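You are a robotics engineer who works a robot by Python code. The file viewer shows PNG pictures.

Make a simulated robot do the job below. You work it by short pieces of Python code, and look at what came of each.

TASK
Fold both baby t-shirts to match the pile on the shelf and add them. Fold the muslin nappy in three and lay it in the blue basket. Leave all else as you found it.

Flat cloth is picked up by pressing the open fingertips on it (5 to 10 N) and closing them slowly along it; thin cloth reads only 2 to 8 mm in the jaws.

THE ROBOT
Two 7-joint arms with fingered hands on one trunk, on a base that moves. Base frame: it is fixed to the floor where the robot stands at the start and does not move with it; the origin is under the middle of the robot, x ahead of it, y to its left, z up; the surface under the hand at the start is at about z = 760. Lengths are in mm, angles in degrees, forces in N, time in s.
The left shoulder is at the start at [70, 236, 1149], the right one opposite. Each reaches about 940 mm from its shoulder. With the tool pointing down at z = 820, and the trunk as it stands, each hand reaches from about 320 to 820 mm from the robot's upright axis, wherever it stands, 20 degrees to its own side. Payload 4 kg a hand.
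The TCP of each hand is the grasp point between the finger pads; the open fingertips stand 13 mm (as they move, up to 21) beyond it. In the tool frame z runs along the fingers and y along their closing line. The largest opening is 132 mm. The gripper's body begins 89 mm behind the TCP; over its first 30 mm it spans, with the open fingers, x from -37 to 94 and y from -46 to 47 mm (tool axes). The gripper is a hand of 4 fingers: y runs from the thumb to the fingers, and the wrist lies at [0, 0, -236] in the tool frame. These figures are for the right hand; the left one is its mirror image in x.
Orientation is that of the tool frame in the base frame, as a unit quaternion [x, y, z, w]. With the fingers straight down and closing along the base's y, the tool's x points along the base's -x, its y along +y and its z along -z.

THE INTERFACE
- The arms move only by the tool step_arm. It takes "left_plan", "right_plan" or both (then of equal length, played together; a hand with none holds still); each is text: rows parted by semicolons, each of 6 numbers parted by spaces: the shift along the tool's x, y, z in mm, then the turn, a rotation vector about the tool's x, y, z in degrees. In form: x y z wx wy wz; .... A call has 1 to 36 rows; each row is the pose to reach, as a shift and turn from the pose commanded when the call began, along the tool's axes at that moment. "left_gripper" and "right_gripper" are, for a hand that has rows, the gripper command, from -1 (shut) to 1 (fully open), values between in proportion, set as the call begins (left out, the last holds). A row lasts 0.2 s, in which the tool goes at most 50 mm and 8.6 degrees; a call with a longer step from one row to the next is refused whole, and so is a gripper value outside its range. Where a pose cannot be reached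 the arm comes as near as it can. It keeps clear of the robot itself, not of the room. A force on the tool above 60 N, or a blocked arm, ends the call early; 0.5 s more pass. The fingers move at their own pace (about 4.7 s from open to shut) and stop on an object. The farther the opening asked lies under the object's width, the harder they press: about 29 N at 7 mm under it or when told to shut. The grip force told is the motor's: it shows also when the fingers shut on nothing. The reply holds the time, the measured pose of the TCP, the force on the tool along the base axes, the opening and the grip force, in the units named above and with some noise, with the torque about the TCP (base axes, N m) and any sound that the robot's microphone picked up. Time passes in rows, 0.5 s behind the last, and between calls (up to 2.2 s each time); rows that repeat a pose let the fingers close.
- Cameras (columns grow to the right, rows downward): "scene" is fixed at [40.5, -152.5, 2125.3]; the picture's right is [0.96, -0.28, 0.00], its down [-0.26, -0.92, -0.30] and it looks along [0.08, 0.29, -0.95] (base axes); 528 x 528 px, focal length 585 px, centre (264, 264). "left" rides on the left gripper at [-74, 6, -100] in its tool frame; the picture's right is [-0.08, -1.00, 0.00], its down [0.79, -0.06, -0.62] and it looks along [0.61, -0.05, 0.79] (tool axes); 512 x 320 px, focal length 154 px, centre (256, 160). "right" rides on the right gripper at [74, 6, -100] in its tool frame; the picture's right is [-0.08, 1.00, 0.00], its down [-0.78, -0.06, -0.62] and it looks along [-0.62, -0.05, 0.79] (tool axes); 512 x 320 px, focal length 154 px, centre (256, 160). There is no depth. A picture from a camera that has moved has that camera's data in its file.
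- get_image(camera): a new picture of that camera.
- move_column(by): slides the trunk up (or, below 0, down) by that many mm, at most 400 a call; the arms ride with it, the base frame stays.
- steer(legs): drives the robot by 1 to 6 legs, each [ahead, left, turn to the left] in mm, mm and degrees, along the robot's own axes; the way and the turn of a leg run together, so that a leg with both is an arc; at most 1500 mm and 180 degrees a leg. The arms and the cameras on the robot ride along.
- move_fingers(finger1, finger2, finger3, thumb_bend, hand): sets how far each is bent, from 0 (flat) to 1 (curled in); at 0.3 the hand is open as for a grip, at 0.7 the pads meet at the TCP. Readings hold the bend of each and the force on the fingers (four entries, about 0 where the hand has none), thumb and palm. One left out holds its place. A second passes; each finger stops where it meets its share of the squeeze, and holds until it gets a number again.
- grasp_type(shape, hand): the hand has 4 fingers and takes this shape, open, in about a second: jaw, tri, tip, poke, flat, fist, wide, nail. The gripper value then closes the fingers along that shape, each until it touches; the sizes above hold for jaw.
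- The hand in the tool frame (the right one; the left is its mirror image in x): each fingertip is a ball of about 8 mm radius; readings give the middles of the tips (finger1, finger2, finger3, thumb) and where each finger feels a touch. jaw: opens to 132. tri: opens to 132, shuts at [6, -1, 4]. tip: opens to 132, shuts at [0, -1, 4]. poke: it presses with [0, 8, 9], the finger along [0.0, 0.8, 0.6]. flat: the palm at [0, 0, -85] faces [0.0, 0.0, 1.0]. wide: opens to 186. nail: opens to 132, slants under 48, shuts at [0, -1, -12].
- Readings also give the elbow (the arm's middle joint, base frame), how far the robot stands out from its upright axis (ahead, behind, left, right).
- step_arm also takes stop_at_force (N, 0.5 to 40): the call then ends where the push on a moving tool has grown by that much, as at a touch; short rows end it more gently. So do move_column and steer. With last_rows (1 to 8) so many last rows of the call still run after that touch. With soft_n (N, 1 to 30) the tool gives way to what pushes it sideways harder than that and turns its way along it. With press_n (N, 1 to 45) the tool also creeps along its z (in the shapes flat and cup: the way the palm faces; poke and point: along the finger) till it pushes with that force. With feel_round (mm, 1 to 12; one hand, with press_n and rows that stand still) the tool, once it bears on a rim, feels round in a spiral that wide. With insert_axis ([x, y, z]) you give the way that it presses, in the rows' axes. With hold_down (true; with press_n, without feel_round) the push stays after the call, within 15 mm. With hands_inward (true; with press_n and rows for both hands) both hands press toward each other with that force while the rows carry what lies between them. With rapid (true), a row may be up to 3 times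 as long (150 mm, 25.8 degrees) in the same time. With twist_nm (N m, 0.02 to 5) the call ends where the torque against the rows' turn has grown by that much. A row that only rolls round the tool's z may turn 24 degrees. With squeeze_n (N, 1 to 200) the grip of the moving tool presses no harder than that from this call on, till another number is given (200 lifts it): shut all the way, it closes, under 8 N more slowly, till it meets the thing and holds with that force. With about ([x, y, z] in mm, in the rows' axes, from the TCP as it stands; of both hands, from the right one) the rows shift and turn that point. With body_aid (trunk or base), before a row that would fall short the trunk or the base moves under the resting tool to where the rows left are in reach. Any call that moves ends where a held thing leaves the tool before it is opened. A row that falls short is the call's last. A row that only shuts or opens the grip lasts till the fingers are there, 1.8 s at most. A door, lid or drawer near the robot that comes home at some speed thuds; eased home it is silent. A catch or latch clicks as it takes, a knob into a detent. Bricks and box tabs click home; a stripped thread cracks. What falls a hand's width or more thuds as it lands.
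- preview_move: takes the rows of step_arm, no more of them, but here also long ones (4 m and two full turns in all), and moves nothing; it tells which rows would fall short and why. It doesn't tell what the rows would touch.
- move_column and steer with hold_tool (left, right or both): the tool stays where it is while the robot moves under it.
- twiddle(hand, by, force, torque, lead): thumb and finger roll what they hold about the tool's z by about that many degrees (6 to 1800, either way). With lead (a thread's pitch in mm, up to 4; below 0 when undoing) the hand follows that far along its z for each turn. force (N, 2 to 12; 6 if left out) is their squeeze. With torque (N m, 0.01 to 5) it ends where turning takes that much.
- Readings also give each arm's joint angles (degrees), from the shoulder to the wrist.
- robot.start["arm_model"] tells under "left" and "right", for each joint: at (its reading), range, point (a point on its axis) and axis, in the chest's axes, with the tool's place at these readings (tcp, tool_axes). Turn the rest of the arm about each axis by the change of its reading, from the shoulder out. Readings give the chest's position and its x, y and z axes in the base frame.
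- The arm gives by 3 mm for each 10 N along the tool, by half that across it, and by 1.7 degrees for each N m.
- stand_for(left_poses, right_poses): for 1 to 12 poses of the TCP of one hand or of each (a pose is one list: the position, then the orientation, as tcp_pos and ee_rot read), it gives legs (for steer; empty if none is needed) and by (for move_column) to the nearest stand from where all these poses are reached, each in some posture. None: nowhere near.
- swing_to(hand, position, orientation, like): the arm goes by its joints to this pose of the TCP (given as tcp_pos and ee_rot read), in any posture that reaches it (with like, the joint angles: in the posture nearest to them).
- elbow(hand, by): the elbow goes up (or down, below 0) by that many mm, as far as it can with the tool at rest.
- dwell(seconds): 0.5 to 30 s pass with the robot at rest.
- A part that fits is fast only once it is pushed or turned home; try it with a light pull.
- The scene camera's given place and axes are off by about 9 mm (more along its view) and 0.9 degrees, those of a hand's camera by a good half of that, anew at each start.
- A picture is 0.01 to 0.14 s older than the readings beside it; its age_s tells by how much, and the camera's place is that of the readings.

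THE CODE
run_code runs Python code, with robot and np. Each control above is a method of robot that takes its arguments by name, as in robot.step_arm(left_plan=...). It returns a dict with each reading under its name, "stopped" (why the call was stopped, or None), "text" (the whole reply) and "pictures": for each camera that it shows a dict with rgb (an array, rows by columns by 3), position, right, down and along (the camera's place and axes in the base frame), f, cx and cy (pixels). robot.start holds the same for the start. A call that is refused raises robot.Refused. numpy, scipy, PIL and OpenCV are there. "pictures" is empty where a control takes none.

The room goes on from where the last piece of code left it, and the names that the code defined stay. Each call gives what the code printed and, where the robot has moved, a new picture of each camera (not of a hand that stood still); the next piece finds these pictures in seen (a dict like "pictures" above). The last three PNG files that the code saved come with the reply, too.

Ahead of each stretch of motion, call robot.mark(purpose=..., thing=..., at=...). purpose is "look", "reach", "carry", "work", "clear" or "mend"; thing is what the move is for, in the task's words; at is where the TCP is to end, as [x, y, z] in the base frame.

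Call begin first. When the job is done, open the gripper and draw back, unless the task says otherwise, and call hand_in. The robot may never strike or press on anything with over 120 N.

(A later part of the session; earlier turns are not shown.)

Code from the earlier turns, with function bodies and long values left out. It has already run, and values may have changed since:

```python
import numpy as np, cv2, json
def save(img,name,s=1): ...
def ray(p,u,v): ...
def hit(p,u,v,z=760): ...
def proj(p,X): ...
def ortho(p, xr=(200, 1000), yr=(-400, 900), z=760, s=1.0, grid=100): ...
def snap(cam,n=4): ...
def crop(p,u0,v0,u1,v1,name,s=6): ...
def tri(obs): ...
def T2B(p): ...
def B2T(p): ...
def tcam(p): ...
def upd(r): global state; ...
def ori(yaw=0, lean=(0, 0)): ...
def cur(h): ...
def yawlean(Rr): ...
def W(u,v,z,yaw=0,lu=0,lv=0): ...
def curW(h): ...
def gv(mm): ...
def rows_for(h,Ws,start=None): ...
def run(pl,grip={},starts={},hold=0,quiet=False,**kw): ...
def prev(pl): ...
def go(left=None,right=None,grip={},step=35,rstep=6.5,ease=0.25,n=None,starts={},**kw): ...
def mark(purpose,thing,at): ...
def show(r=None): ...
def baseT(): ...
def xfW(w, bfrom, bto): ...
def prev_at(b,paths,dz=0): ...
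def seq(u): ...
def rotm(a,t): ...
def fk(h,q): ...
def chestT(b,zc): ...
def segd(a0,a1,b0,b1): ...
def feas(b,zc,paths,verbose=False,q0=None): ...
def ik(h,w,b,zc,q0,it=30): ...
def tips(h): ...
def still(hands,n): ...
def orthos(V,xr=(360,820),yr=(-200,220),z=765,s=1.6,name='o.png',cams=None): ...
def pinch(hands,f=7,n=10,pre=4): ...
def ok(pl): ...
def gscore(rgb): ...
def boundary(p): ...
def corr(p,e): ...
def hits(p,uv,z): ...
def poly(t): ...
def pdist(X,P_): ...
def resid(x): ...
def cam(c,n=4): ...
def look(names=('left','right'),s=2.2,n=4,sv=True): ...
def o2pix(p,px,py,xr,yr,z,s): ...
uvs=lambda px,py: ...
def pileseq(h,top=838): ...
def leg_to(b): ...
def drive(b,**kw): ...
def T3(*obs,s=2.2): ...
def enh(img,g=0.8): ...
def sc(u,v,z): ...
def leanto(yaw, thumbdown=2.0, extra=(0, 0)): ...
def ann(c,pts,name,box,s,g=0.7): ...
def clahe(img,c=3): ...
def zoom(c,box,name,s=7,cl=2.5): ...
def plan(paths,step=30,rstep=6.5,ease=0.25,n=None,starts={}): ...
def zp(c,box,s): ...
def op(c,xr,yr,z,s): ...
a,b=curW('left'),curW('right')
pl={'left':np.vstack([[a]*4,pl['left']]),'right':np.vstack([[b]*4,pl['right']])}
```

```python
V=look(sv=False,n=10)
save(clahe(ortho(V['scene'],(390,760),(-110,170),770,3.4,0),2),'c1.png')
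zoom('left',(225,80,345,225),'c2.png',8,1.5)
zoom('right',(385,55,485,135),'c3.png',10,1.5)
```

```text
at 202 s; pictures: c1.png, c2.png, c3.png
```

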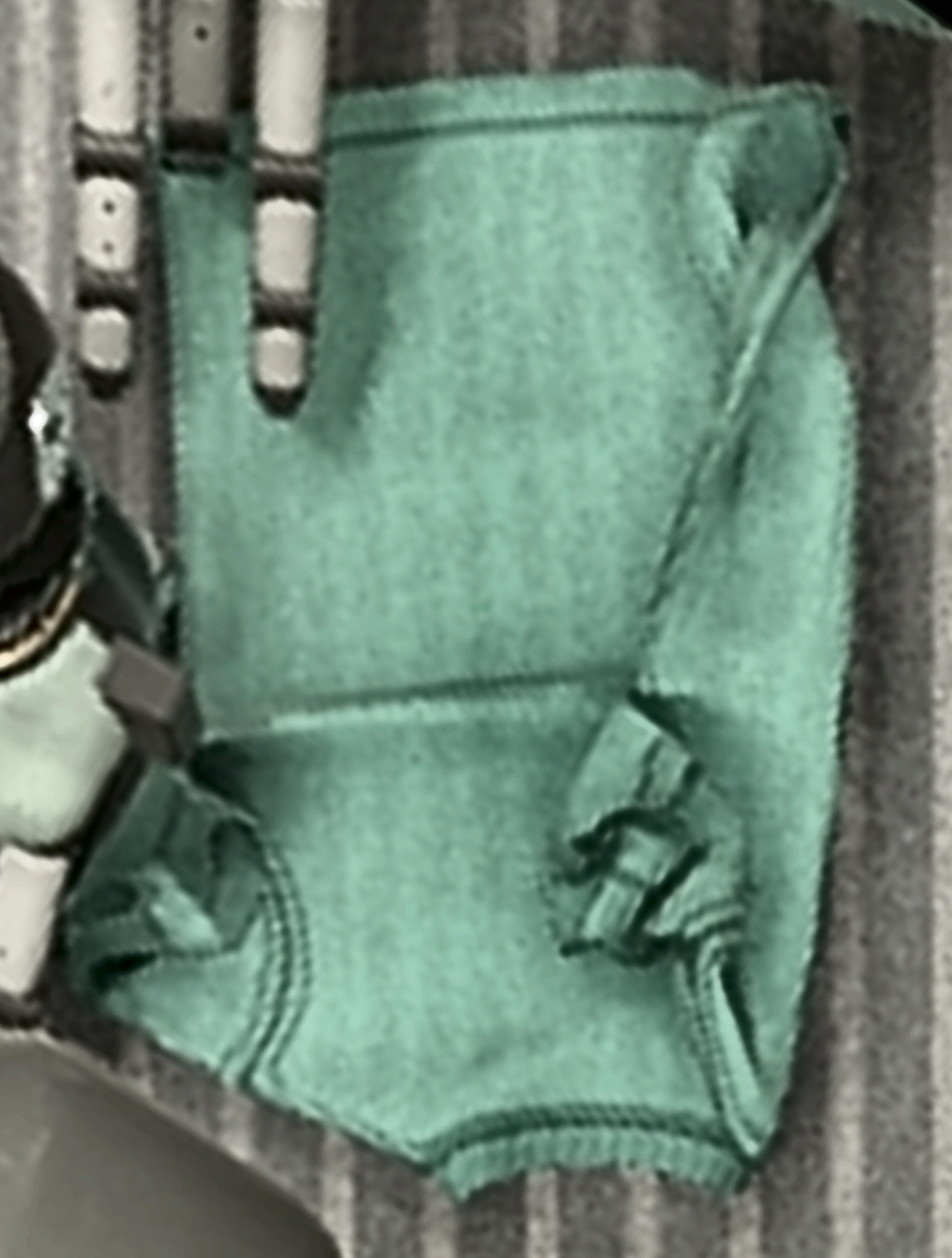

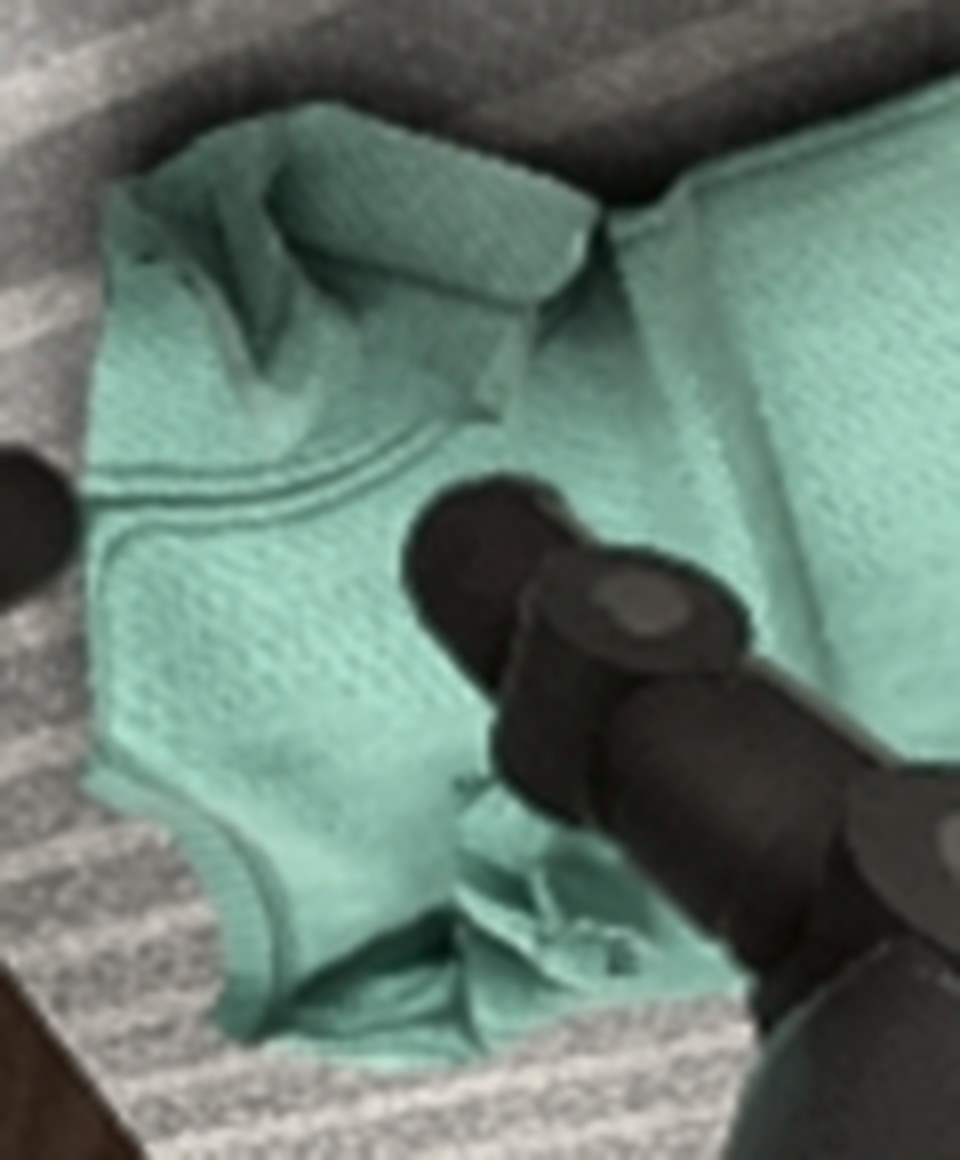

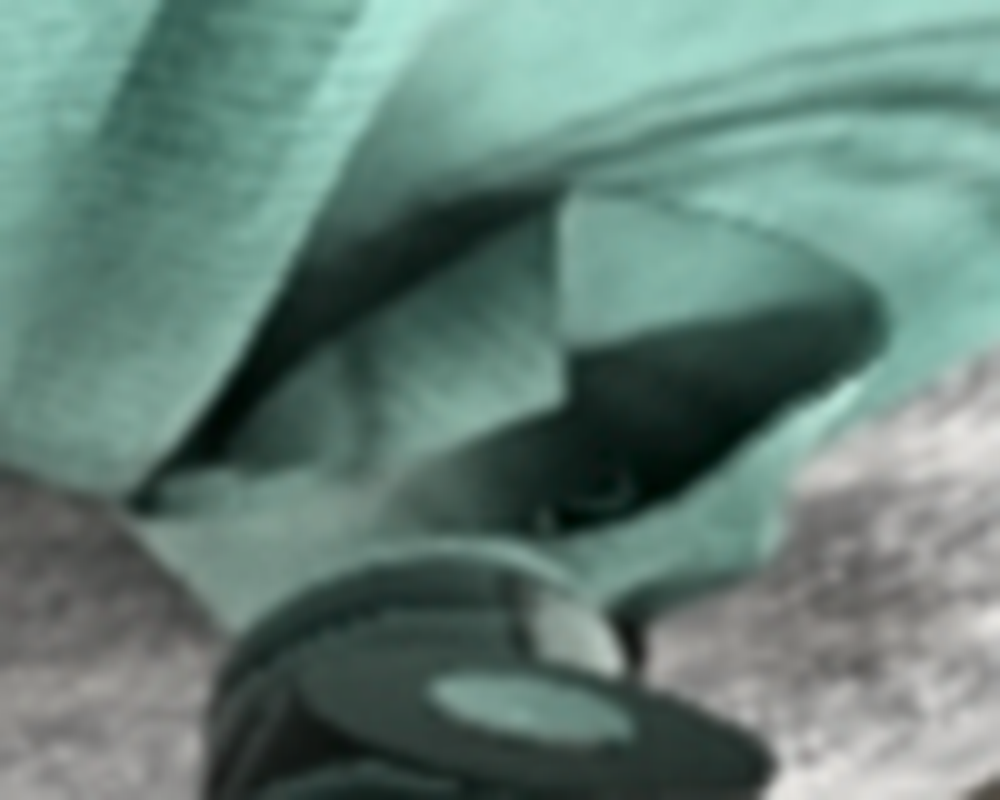

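```python
V=look(['scene','left','right'])
show()
```

```text
t 202.2 stopped None base [79.0, 15.6, 12.4]
  left [489.8 124.9 860.3  64.7   0.1  -3.3] F [ 0.  -0.3  0.4] w 33.0 gf 0.1 elb [ 440.  353. 1313.] j [ 123.   24. -123.  128.  -61.   14.  -17.]
  right [701.6  95.4 860.3  90.1  -0.3 -13.7] F [0.1 0.2 0. ] w 33.3 gf 0.1 elb [ 494. -188. 1214.] j [ 103.   -3. -112.   61.  -62.   27.  -20.]
["left joints allow a turn about the tool's z of: [160.0, -190.0]", "right joints allow a turn about the tool's z of: [210.0, -180.0]"]
at 202 s; pictures: scene.png, left.png, right.png
```

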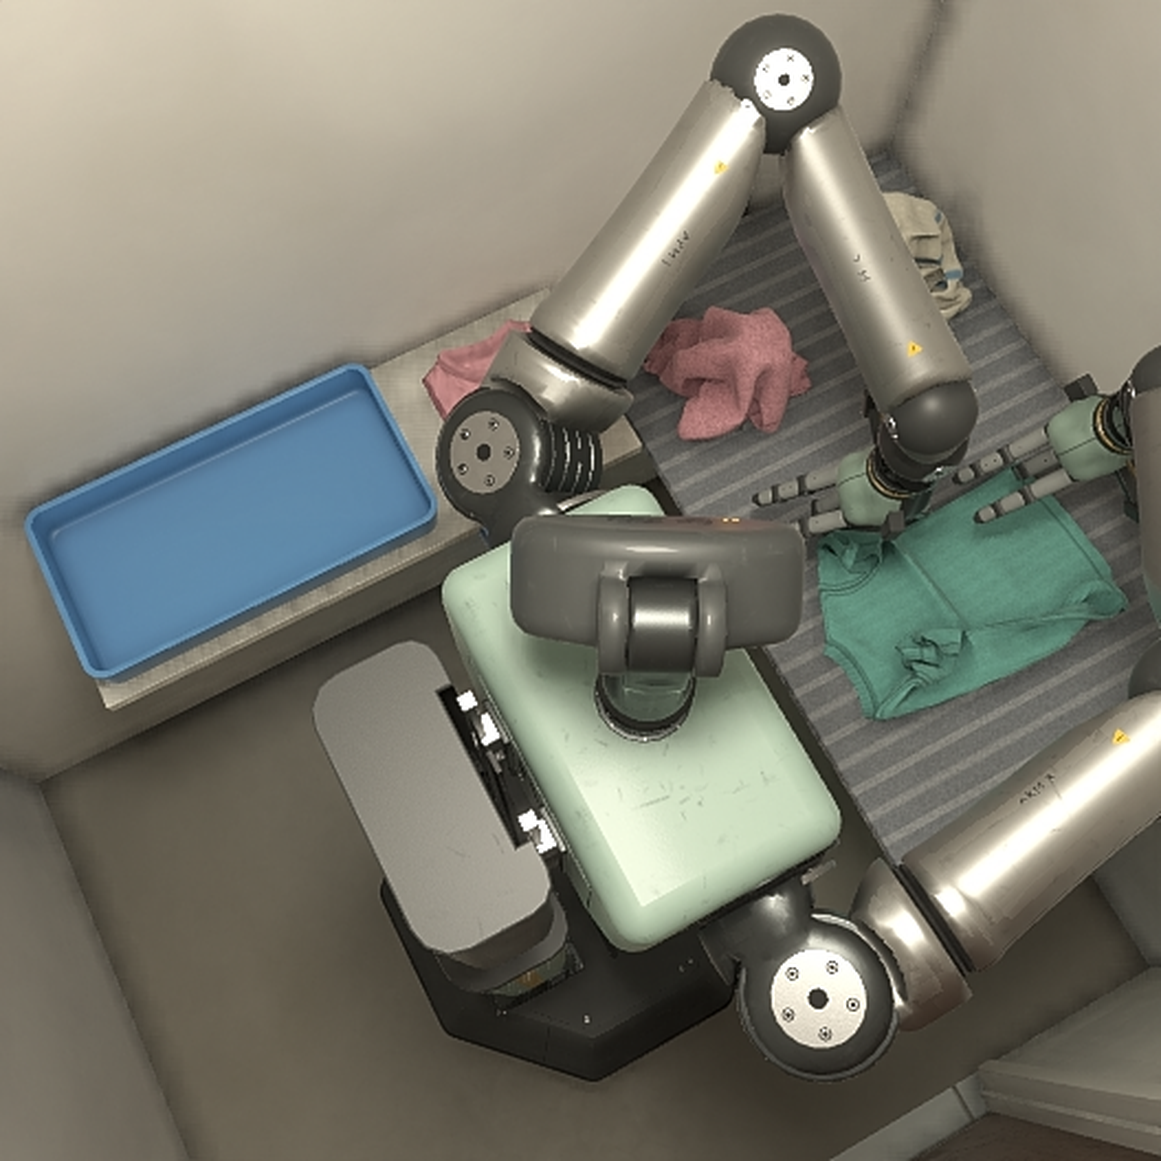

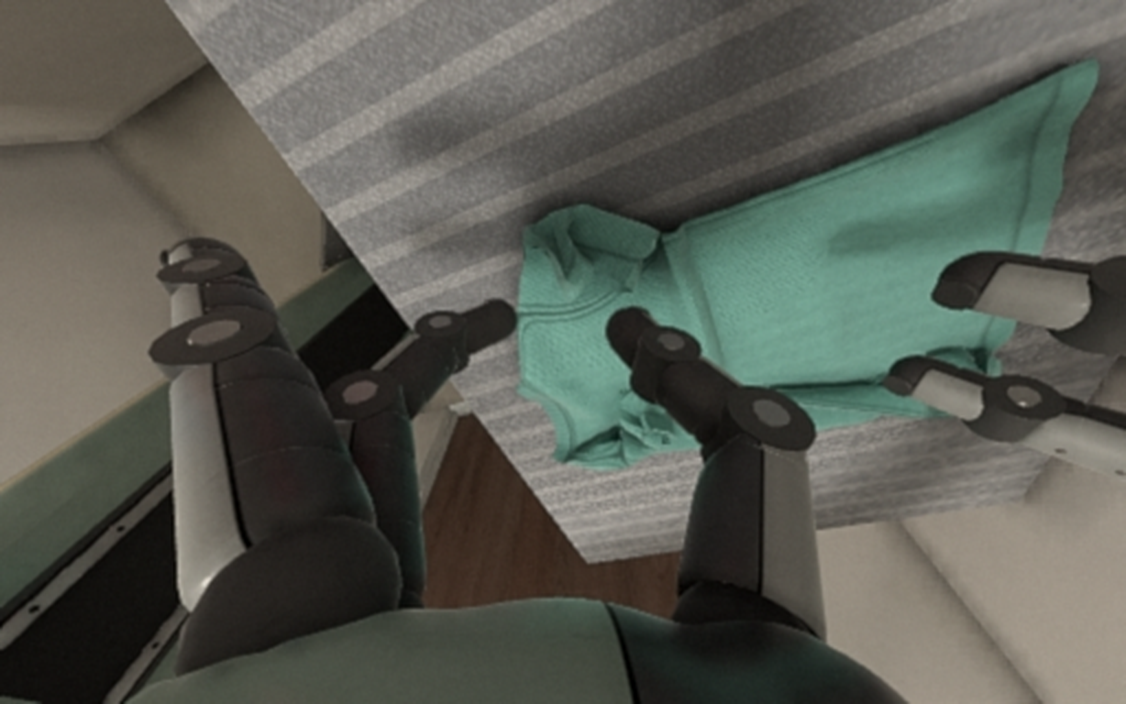

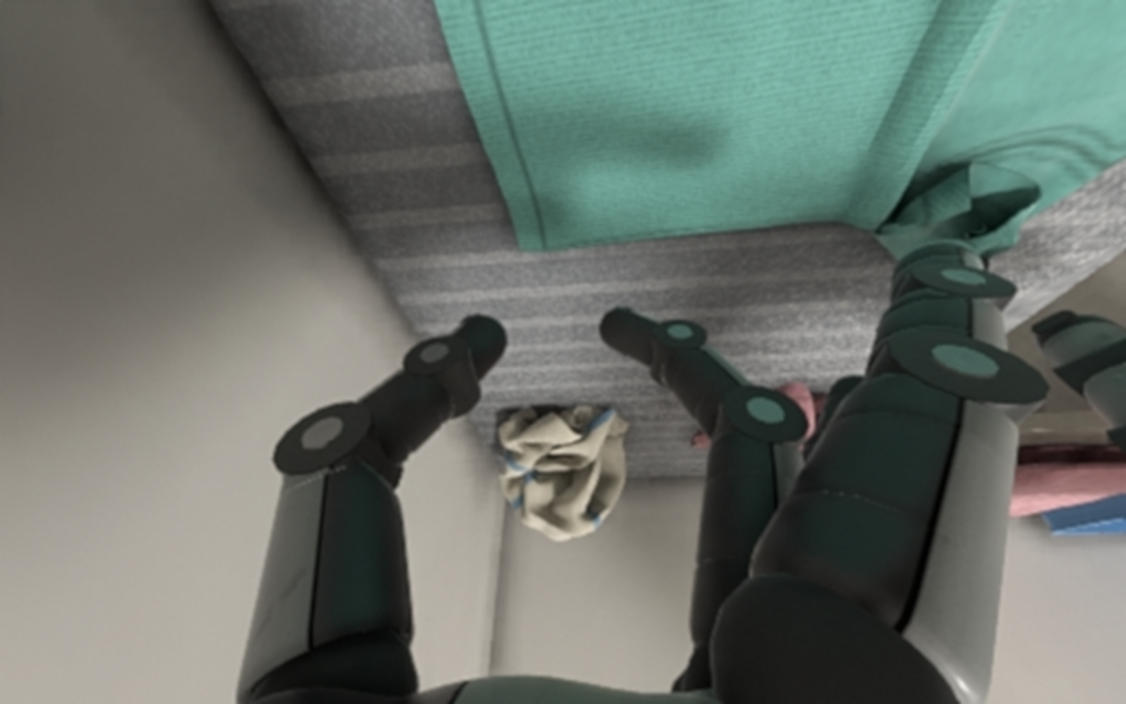

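```python
orthos(V,(380,780),(-130,200),765,2.0,'o.png')
```

```text
at 202 s; pictures: o.png
```

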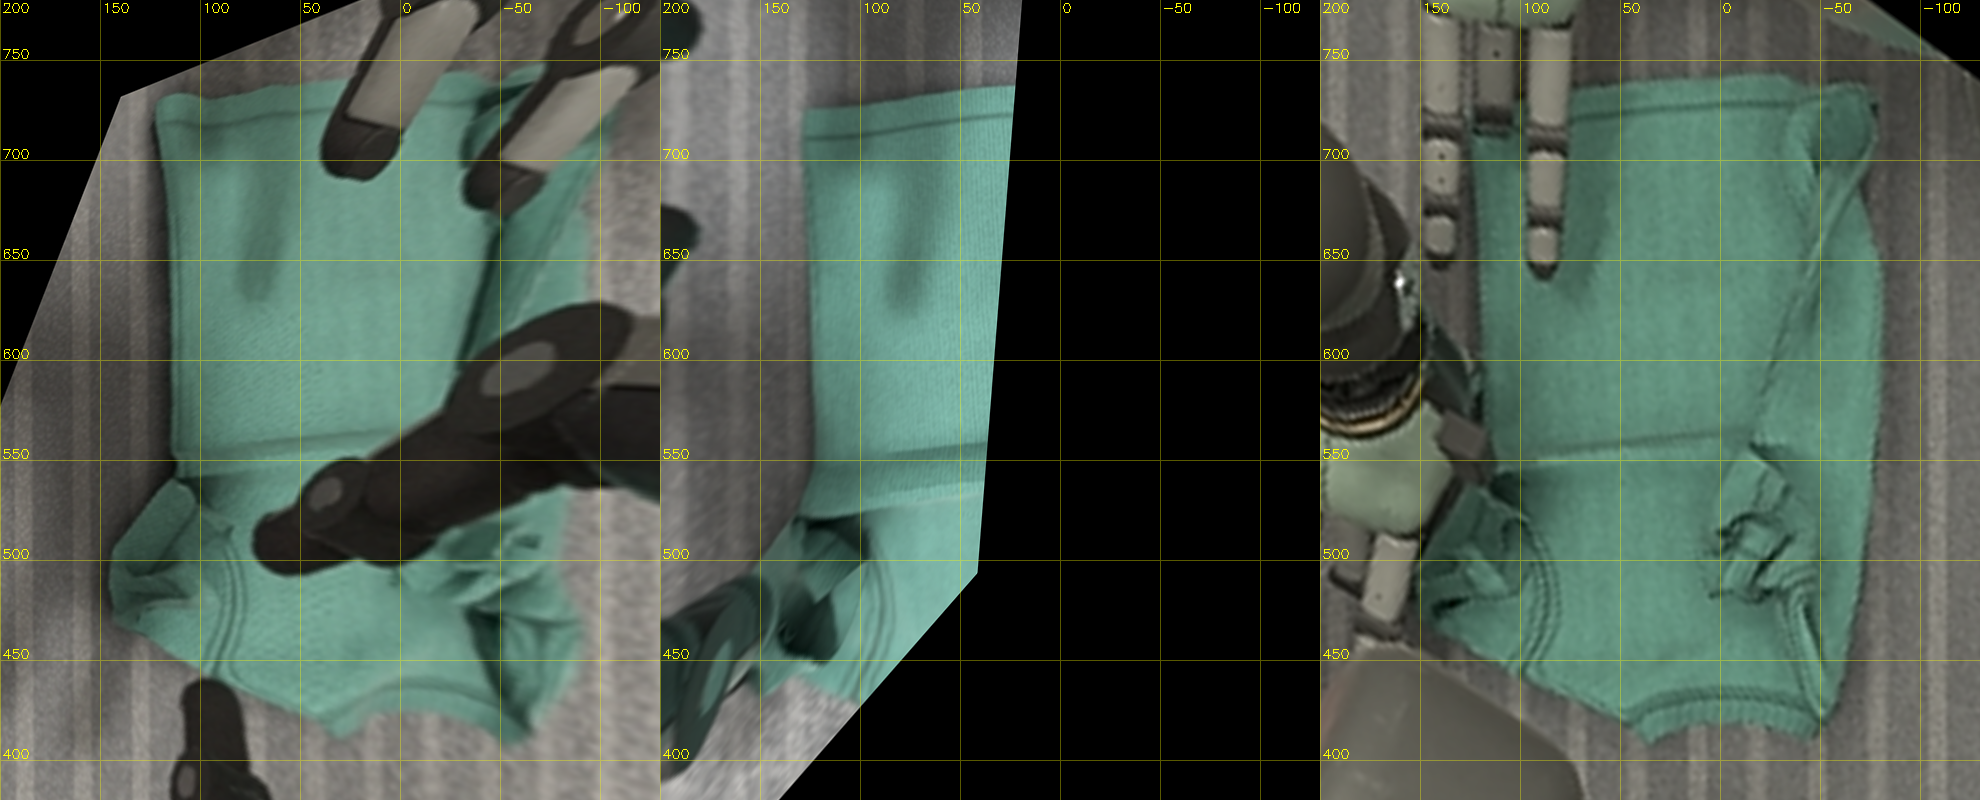

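```python
V=look(sv=False,n=8)
save(clahe(ortho(V['scene'],(380,780),(-130,200),768,3.0,0),2.0),'o.png')
zoom('left',(225,70,400,225),'l.png',7)
zoom('right',(380,50,490,140),'r.png',9)
```

```text
at 202 s; pictures: o.png, l.png, r.png
```

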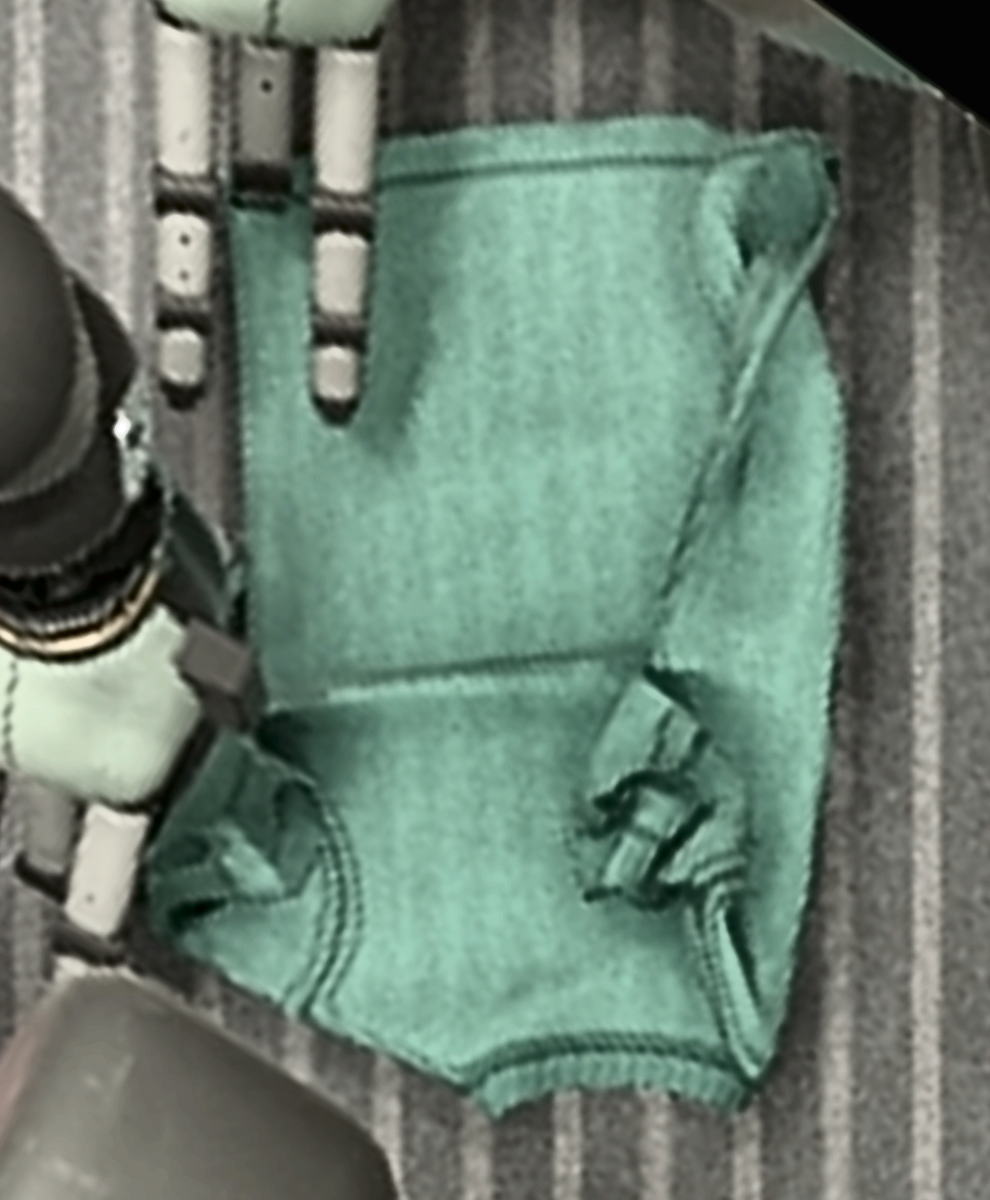

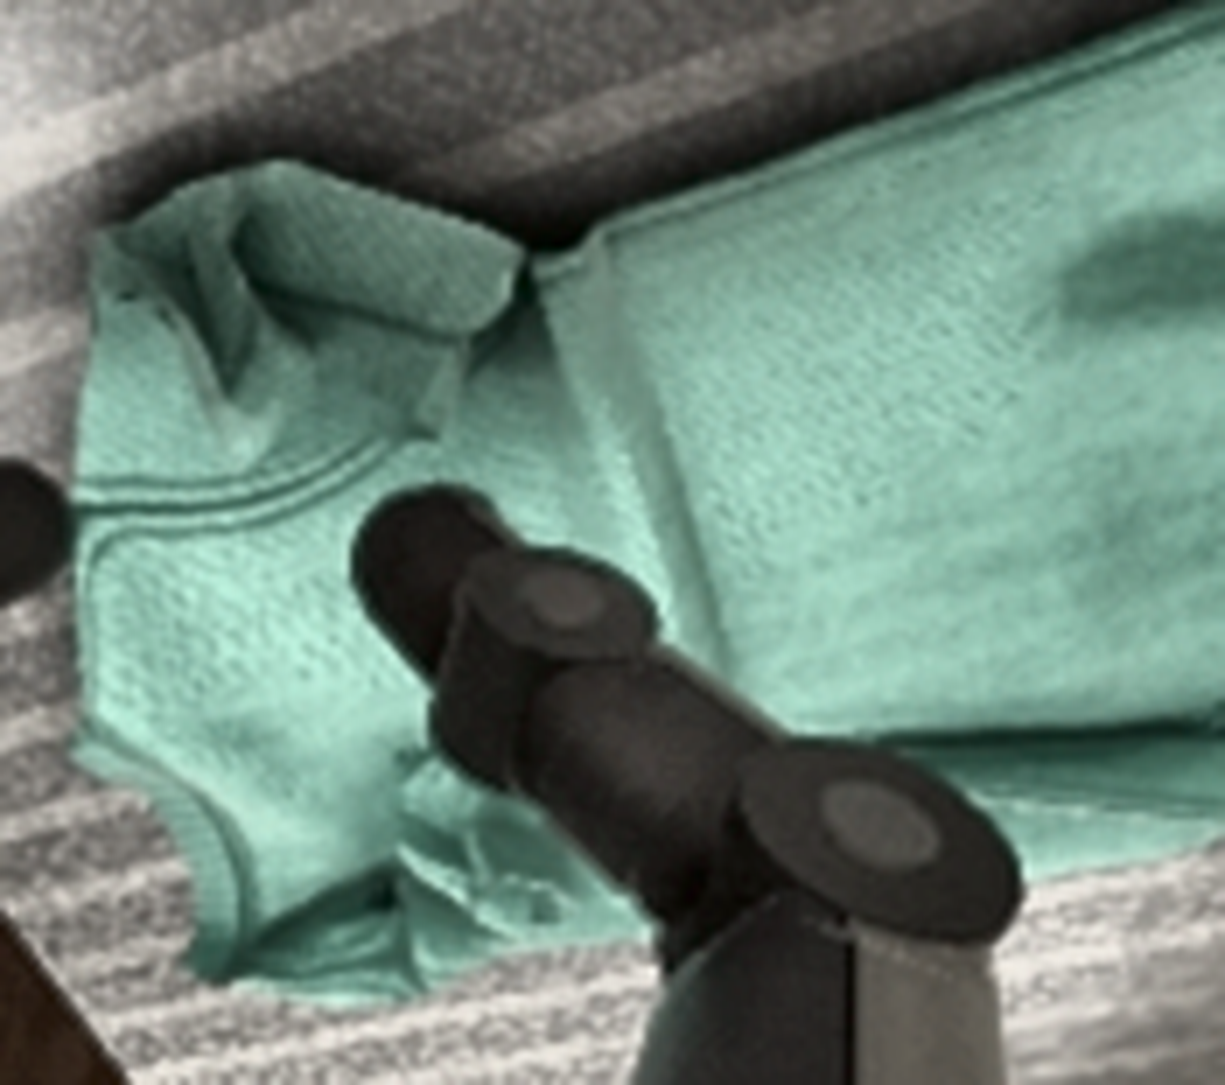

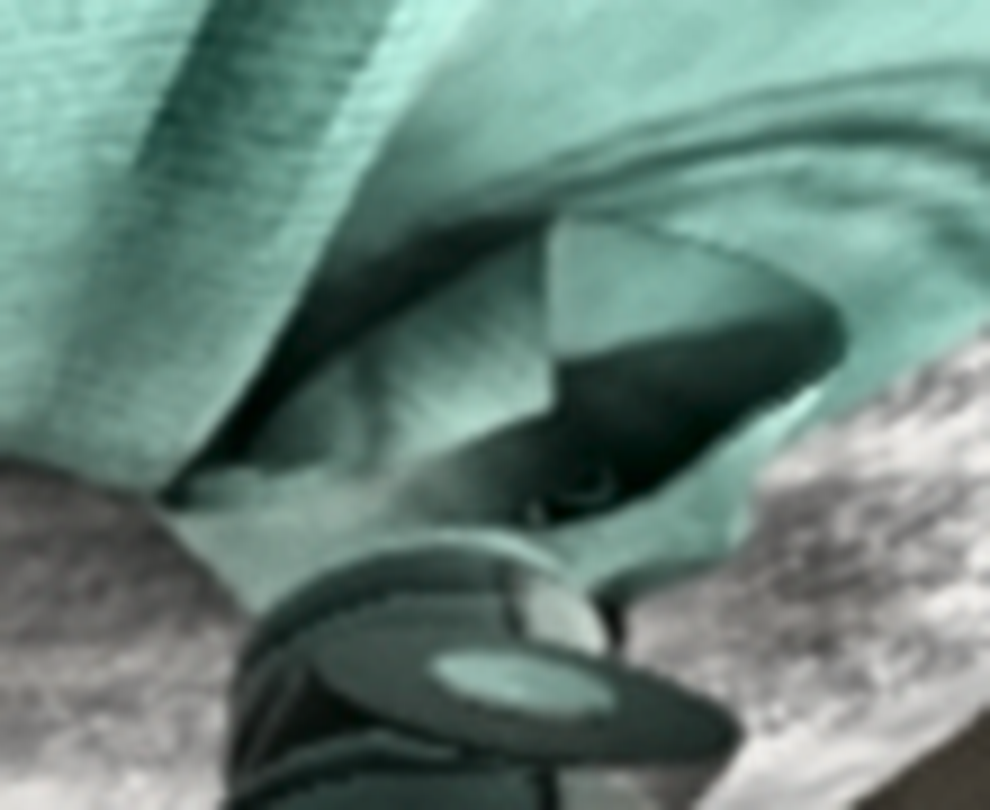

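```python
pl=plan({'left':[W(505,-5,835,90,0,0)],'right':[W(712,-55,835,90,0,-2)]})
if ok(pl):
    mark('reach','green t-shirt right cuff and hem corner',(505,-5,835))
    run(pl)
    V=look(['left','right'])
    save(clahe(ortho(V['scene'],(380,780),(-130,200),768,2.0,50),2.0),'o.png')
```

```text
t 204.1 stopped None base [79.0, 15.6, 12.4]
  left [504.9  -6.  835.1  90.   -0.1   0.2] F [ 0.3 -0.6  0.2] w 33.0 gf 0.1 elb [ 478.  250. 1279.] j [ 114.    7. -116.  113.  -60.   13.   14.]
  right [711.6 -56.  834.1  90.2   0.2  -2.3] F [0.3 0.3 0.2] w 33.3 gf 0.1 elb [ 495. -252. 1227.] j [ 106.    7. -121.   69.  -66.   26.  -26.]
["left joints allow a turn about the tool's z of: [200.0, -160.0]", "right joints allow a turn about the tool's z of: [210.0, -160.0]"]
at 204 s; pictures: scene, right, left, left.png, right.png, o.png
```

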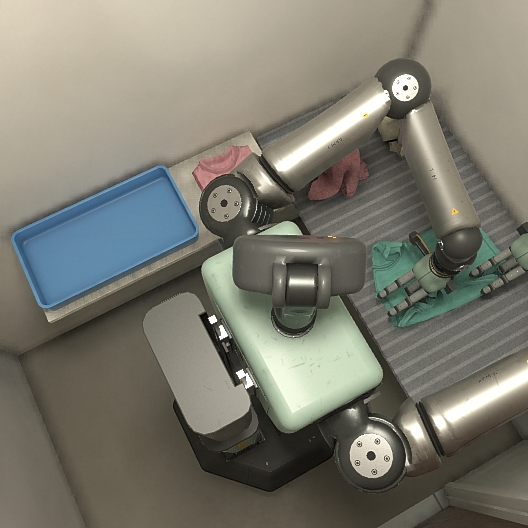

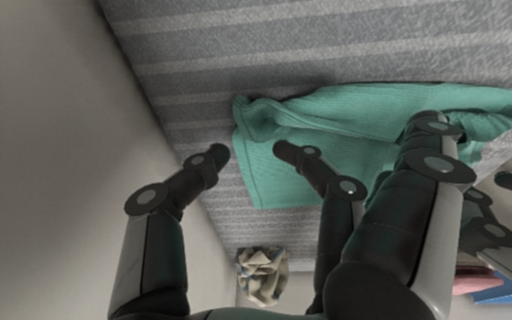

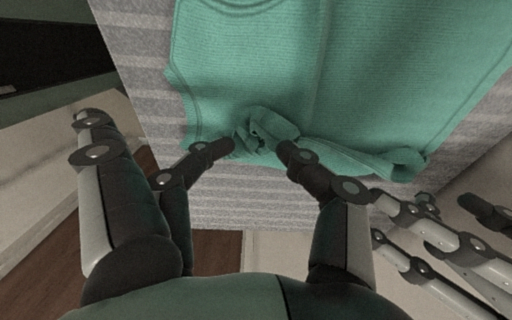

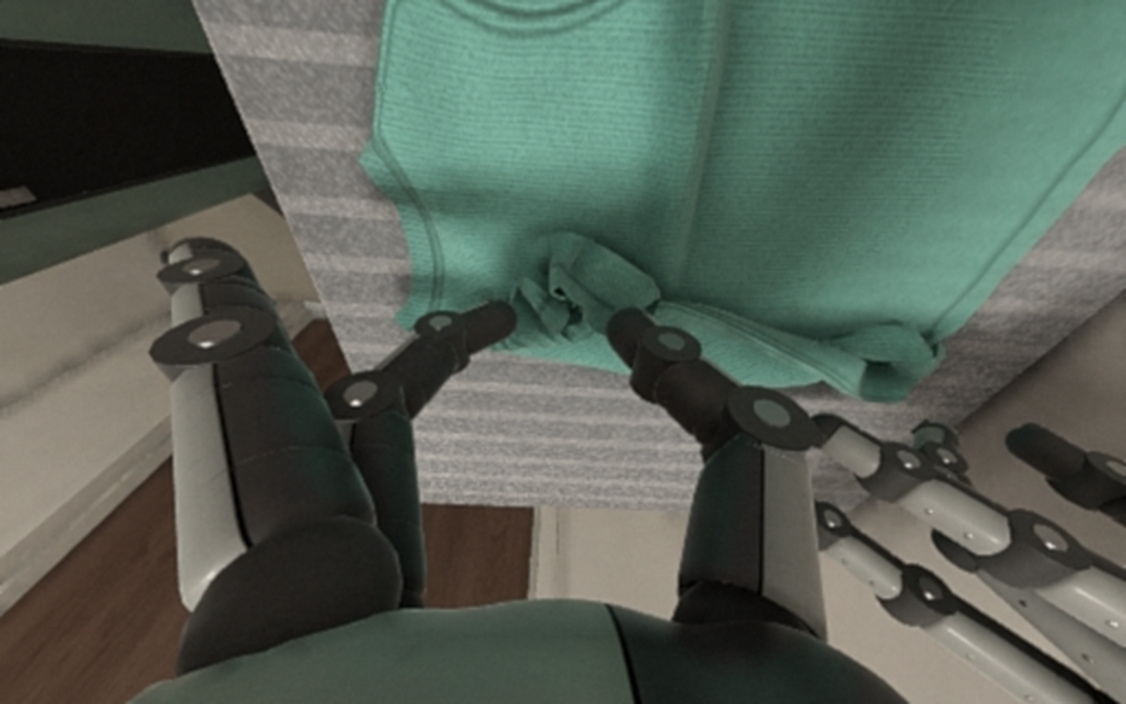

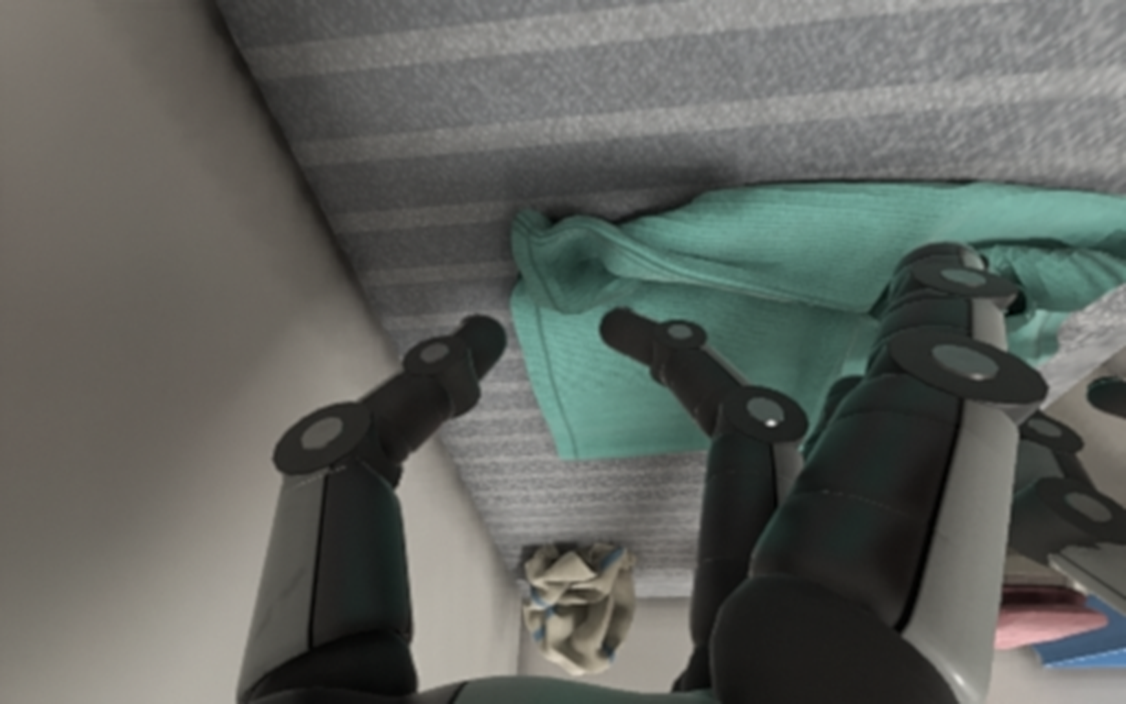

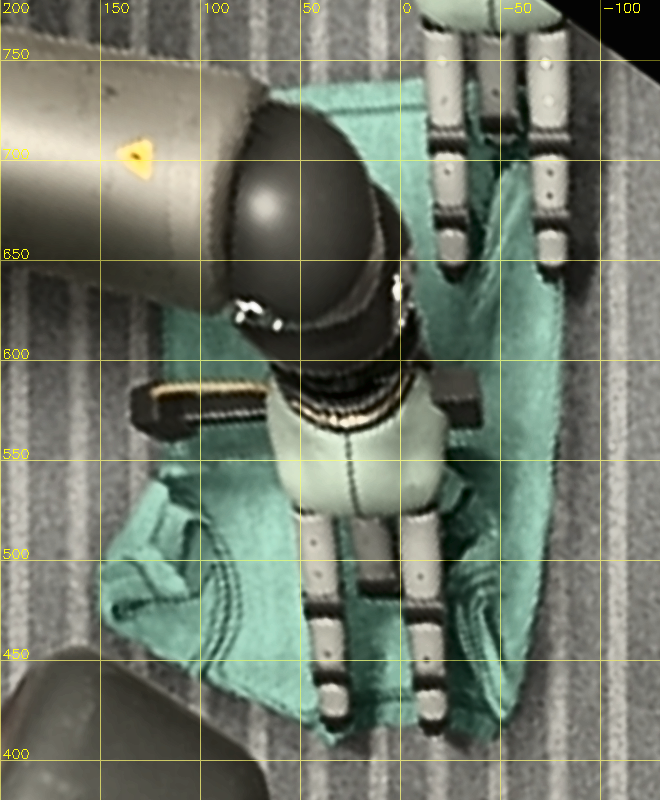

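```python
Vp=V
V=look(sv=False,n=10)
zoom('left',(215,90,320,180),'l.png',10)
zoom('right',(220,70,340,160),'r.png',9)
zoom('left',(350,120,450,200),'l2.png',9)
```

```text
at 204 s; pictures: l.png, r.png, l2.png
```

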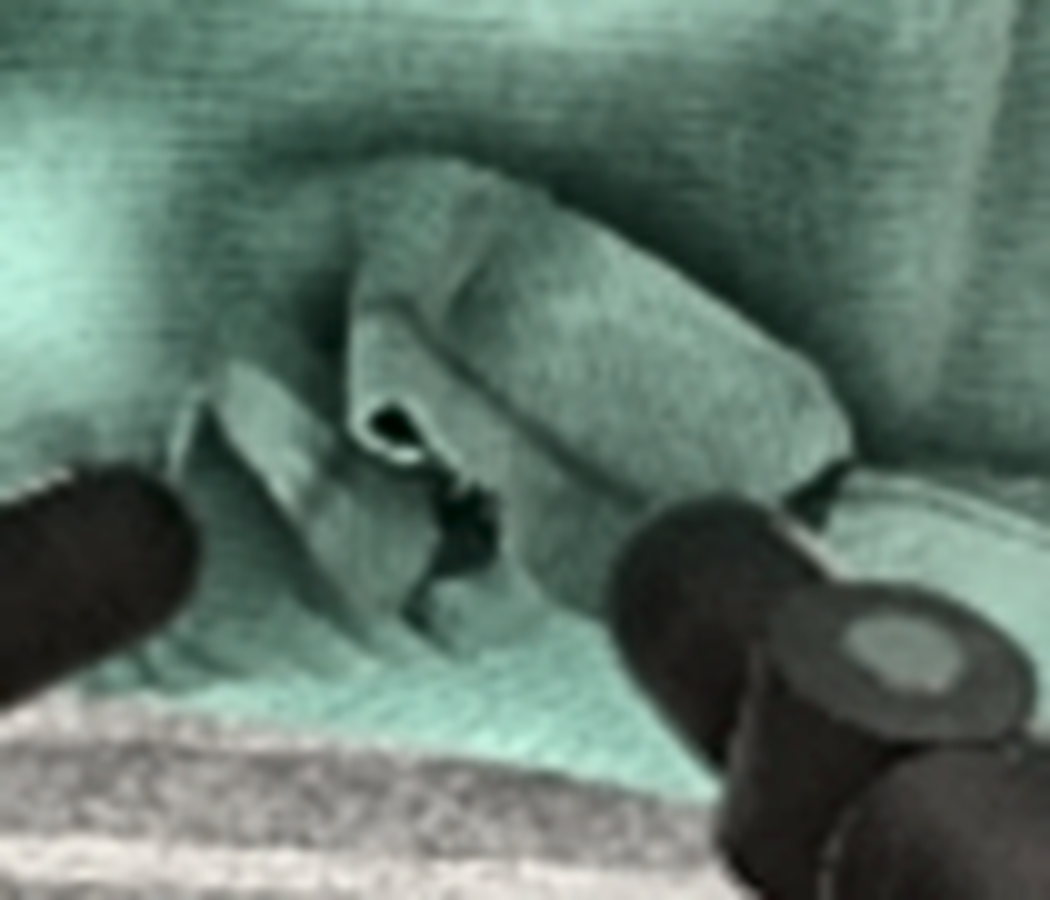

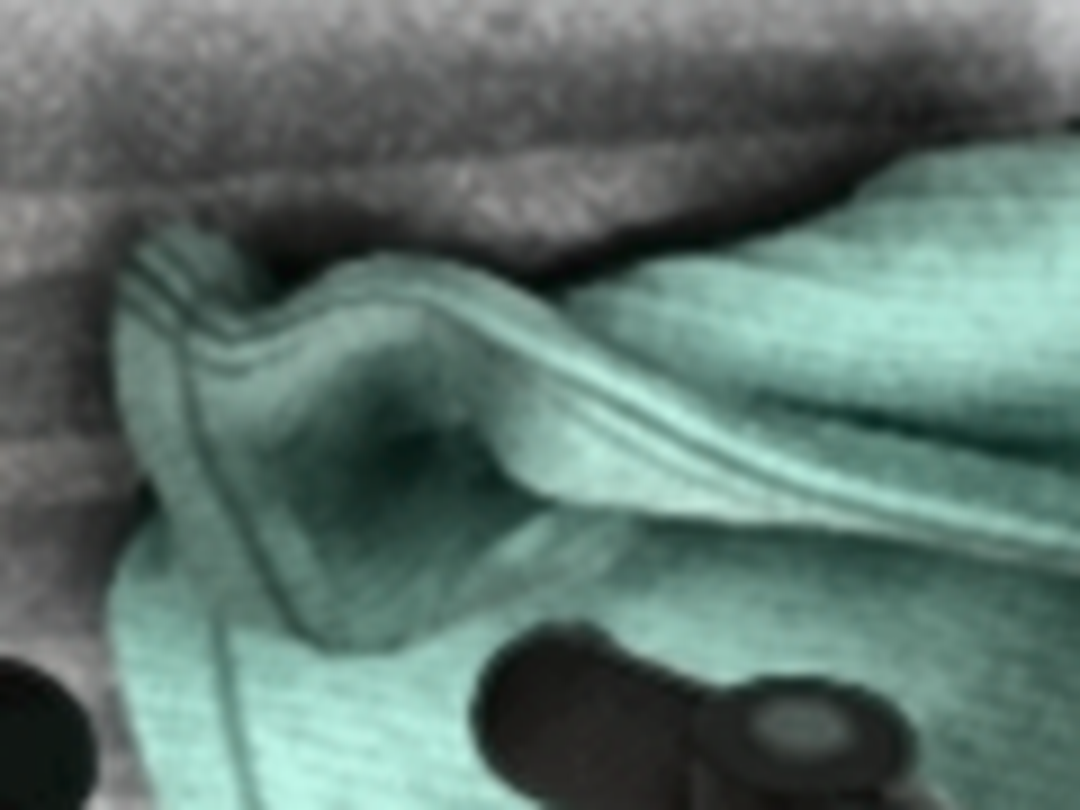

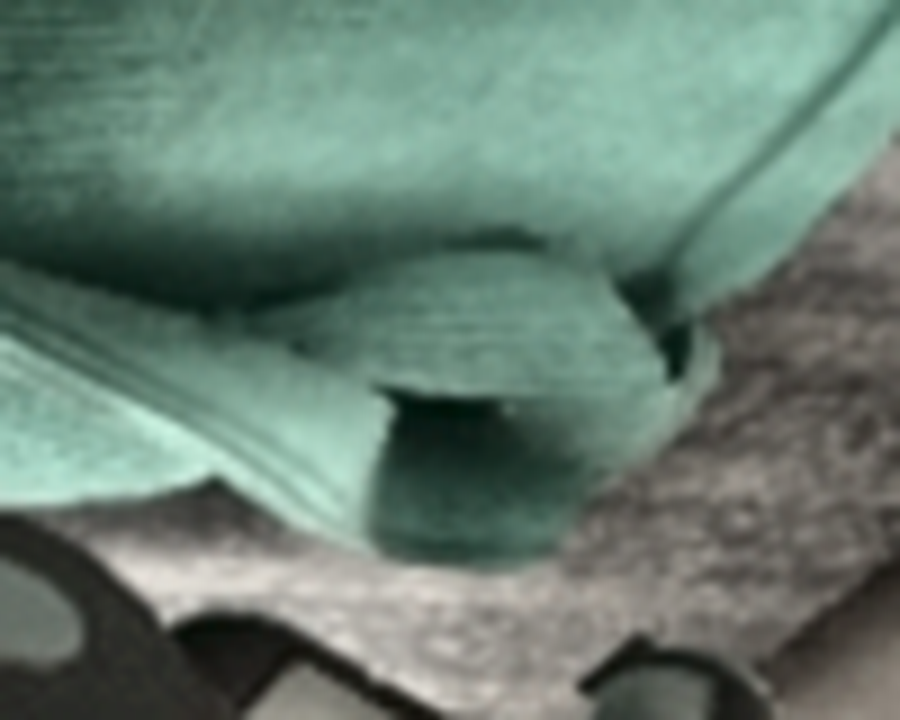

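```python
def sp(u,v,z=768):
    p=V['scene']; x,y=proj(p,np.array([u,v,z],float)); return (p,x,y)
L=zp('left',(215,90,320,180),10); Rr=zp('right',(220,70,340,160),9); L2=zp('left',(350,120,450,200),9)
print('cuff ring',tri([L(400,440),sp(517,-7)]))
print('cuff far',tri([L(850,450),sp(557,-17)]))
print('cuff near',tri([L(215,385),sp(482,3)]))
print('cuff b',tri([L(450,650),sp(507,-36)]))
for z in (765,775,785,795):
    print(z,'ring',hit(*L(400,440),z),'near',hit(*L(215,385),z),'b',hit(*L(450,650),z),'inner',hit(*L(440,160),z))
print('hem seam end',tri([Rr(125,265),sp(730,-74)]))
print('seam hump',tri([Rr(410,290),L2(360,545)]))
print('inner fold',tri([Rr(360,650),L2(520,395)]))
for z in (765,775,785,795):
    print(z,'corner',hit(*Rr(125,265),z),'hump',hit(*Rr(410,290),z),'in',hit(*Rr(360,650),z))
```

```text
Traceback (most recent call last):
  File "code76", line 4, in <module>
    print('cuff ring',tri([L(400,440),sp(517,-7)]))
                      ~~~^^^^^^^^^^^^^^^^^^^^^^^^^
  File "code4", line 5, in tri
    o,d=ray(p,u,v); d=d/np.linalg.norm(d); M=np.eye(3)-np.outer(d,d); A+=M; b+=M@o; rs.append((o,M))
        ~~~^^^^^^^
  File "code2", line 3, in ray
    d=np.array(p['along'])+np.array(p['right'])*(u-p['cx'])/p['f']+np.array(p['down'])*(v-p['cy'])/p['f']
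                           ~~~~~~~~~~~~~~~~~~~~^^~~~~~~~~~~
ValueError: operands could not be broadcast together with shapes (3,) (2,)
at 204 s; pictures: none, as the robot has not moved
```

```python
def sp(u,v,z=768):
    p=V['scene']; q=np.array(proj(p,np.array([u,v,z],float))[0]).ravel(); return (p,q[0],q[1])
print('cuff ring',tri([L(400,440),sp(517,-7)]))
print('cuff far',tri([L(850,450),sp(557,-17)]))
print('cuff near',tri([L(215,385),sp(482,3)]))
print('cuff b',tri([L(450,650),sp(507,-36)]))
for z in (765,775,785,795):
    print(z,'ring',hit(*L(400,440),z),'near',hit(*L(215,385),z),'b',hit(*L(450,650),z),'inner',hit(*L(440,160),z))
print('hem seam end',tri([Rr(125,265),sp(730,-74)]))
print('seam hump',tri([Rr(410,290),L2(360,545)]))
print('inner fold',tri([Rr(360,650),L2(520,395)]))
for z in (765,775,785,795):
    print(z,'corner',hit(*Rr(125,265),z),'hump',hit(*Rr(410,290),z),'in',hit(*Rr(360,650),z))
```

```text
cuff ring (array([504. , -10.3, 800.2]), [0.9, 0.9])
cuff far (array([553.4, -18.3, 779.8]), [1.2, 1.2])
cuff near (array([479.1,  -3.9, 793.7]), [7.0, 7.0])
cuff b (array([505.5, -39.7, 789.4]), [6.3, 6.3])
765 ring [504.3 -29.5 765. ] near [481.5 -23.8 765. ] b [513.3 -61.5 765. ] inner [506.2   5.4 765. ]
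775 ring [504.  -23.9 775. ] near [482.5 -18.5 775. ] b [512.5 -53.9 775. ] inner [505.8   8.9 775. ]
785 ring [503.7 -18.3 785. ] near [483.6 -13.2 785. ] b [511.7 -46.4 785. ] inner [505.4  12.5 785. ]
795 ring [503.4 -12.7 795. ] near [484.7  -7.9 795. ] b [510.9 -38.9 795. ] inner [505.  16. 795.]
hem seam end (array([729.4, -74.4, 768.5]), [0.4, 0.4])
seam hump (array([697.1, -76.7, 784. ]), [1.6, 1.6])
inner fold (array([701.2, -41.2, 788.9]), [6.8, 6.8])
765 corner [729.7 -73.5 765. ] hump [697.5 -68.1 765. ] in [706.2 -18.4 765. ]
775 corner [728.1 -77.  775. ] hump [697.9 -71.9 775. ] in [706.  -25.3 775. ]
785 corner [726.5 -80.5 785. ] hump [698.3 -75.8 785. ] in [705.9 -32.3 785. ]
795 corner [724.8 -84.  795. ] hump [698.6 -79.7 795. ] in [705.7 -39.3 795. ]
at 204 s; pictures: none, as the robot has not moved
```

```python
pl=plan({'left':[W(497,-13,812,90,0,0),W(496,-15,787,90,0,0)],'right':[W(712,-78,805,90,0,-2),W(712,-79,776,90,0,-2)]},step=14)
if ok(pl):
    mark('reach','green t-shirt right cuff and hem corner',(496,-15,787))
    run(pl,grip={'left':42,'right':42})
    r=upd(robot.step_arm(**still(['left','right'],1),left_gripper=-1,right_gripper=-1)); show(r)
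    V=look(['left','right'])
```

```text
t 206.6 stopped None base [79.0, 15.6, 12.4]
  left [496.8 -14.3 787.2  90.   -0.2   0.3] F [-0.1 -0.7  0.5] w 42.6 gf 0.1 elb [ 490.  232. 1246.] j [ 109.    4. -119.  111.  -58.    8.   14.]
  right [713.2 -78.2 776.6  89.7  -0.1  -2. ] F [0.1 0.3 0.2] w 42.2 gf 0.2 elb [ 501. -264. 1194.] j [ 100.    9. -123.   69.  -62.   21.  -27.]
["left joints allow a turn about the tool's z of: [200.0, -160.0]", "right joints allow a turn about the tool's z of: [210.0, -160.0]"]
t 209.5 stopped None base [79.0, 15.6, 12.4]
  left [496.8 -14.3 787.3  90.   -0.2   0.3] F [ 0.1 -0.7  0.5] w 0.0 gf 29.3 elb [ 490.  232. 1246.] j [ 109.    4. -119.  111.  -58.    8.   14.]
  right [713.1 -78.1 776.5  89.7  -0.1  -2. ] F [0.  0.2 0.1] w 0.0 gf 28.5 elb [ 501. -263. 1194.] j [ 100.    9. -123.   69.  -62.   21.  -27.]
["left joints allow a turn about the tool's z of: [200.0, -160.0]", "right joints allow a turn about the tool's z of: [210.0, -160.0]"]
at 210 s; pictures: scene, right, left, left.png, right.png
```

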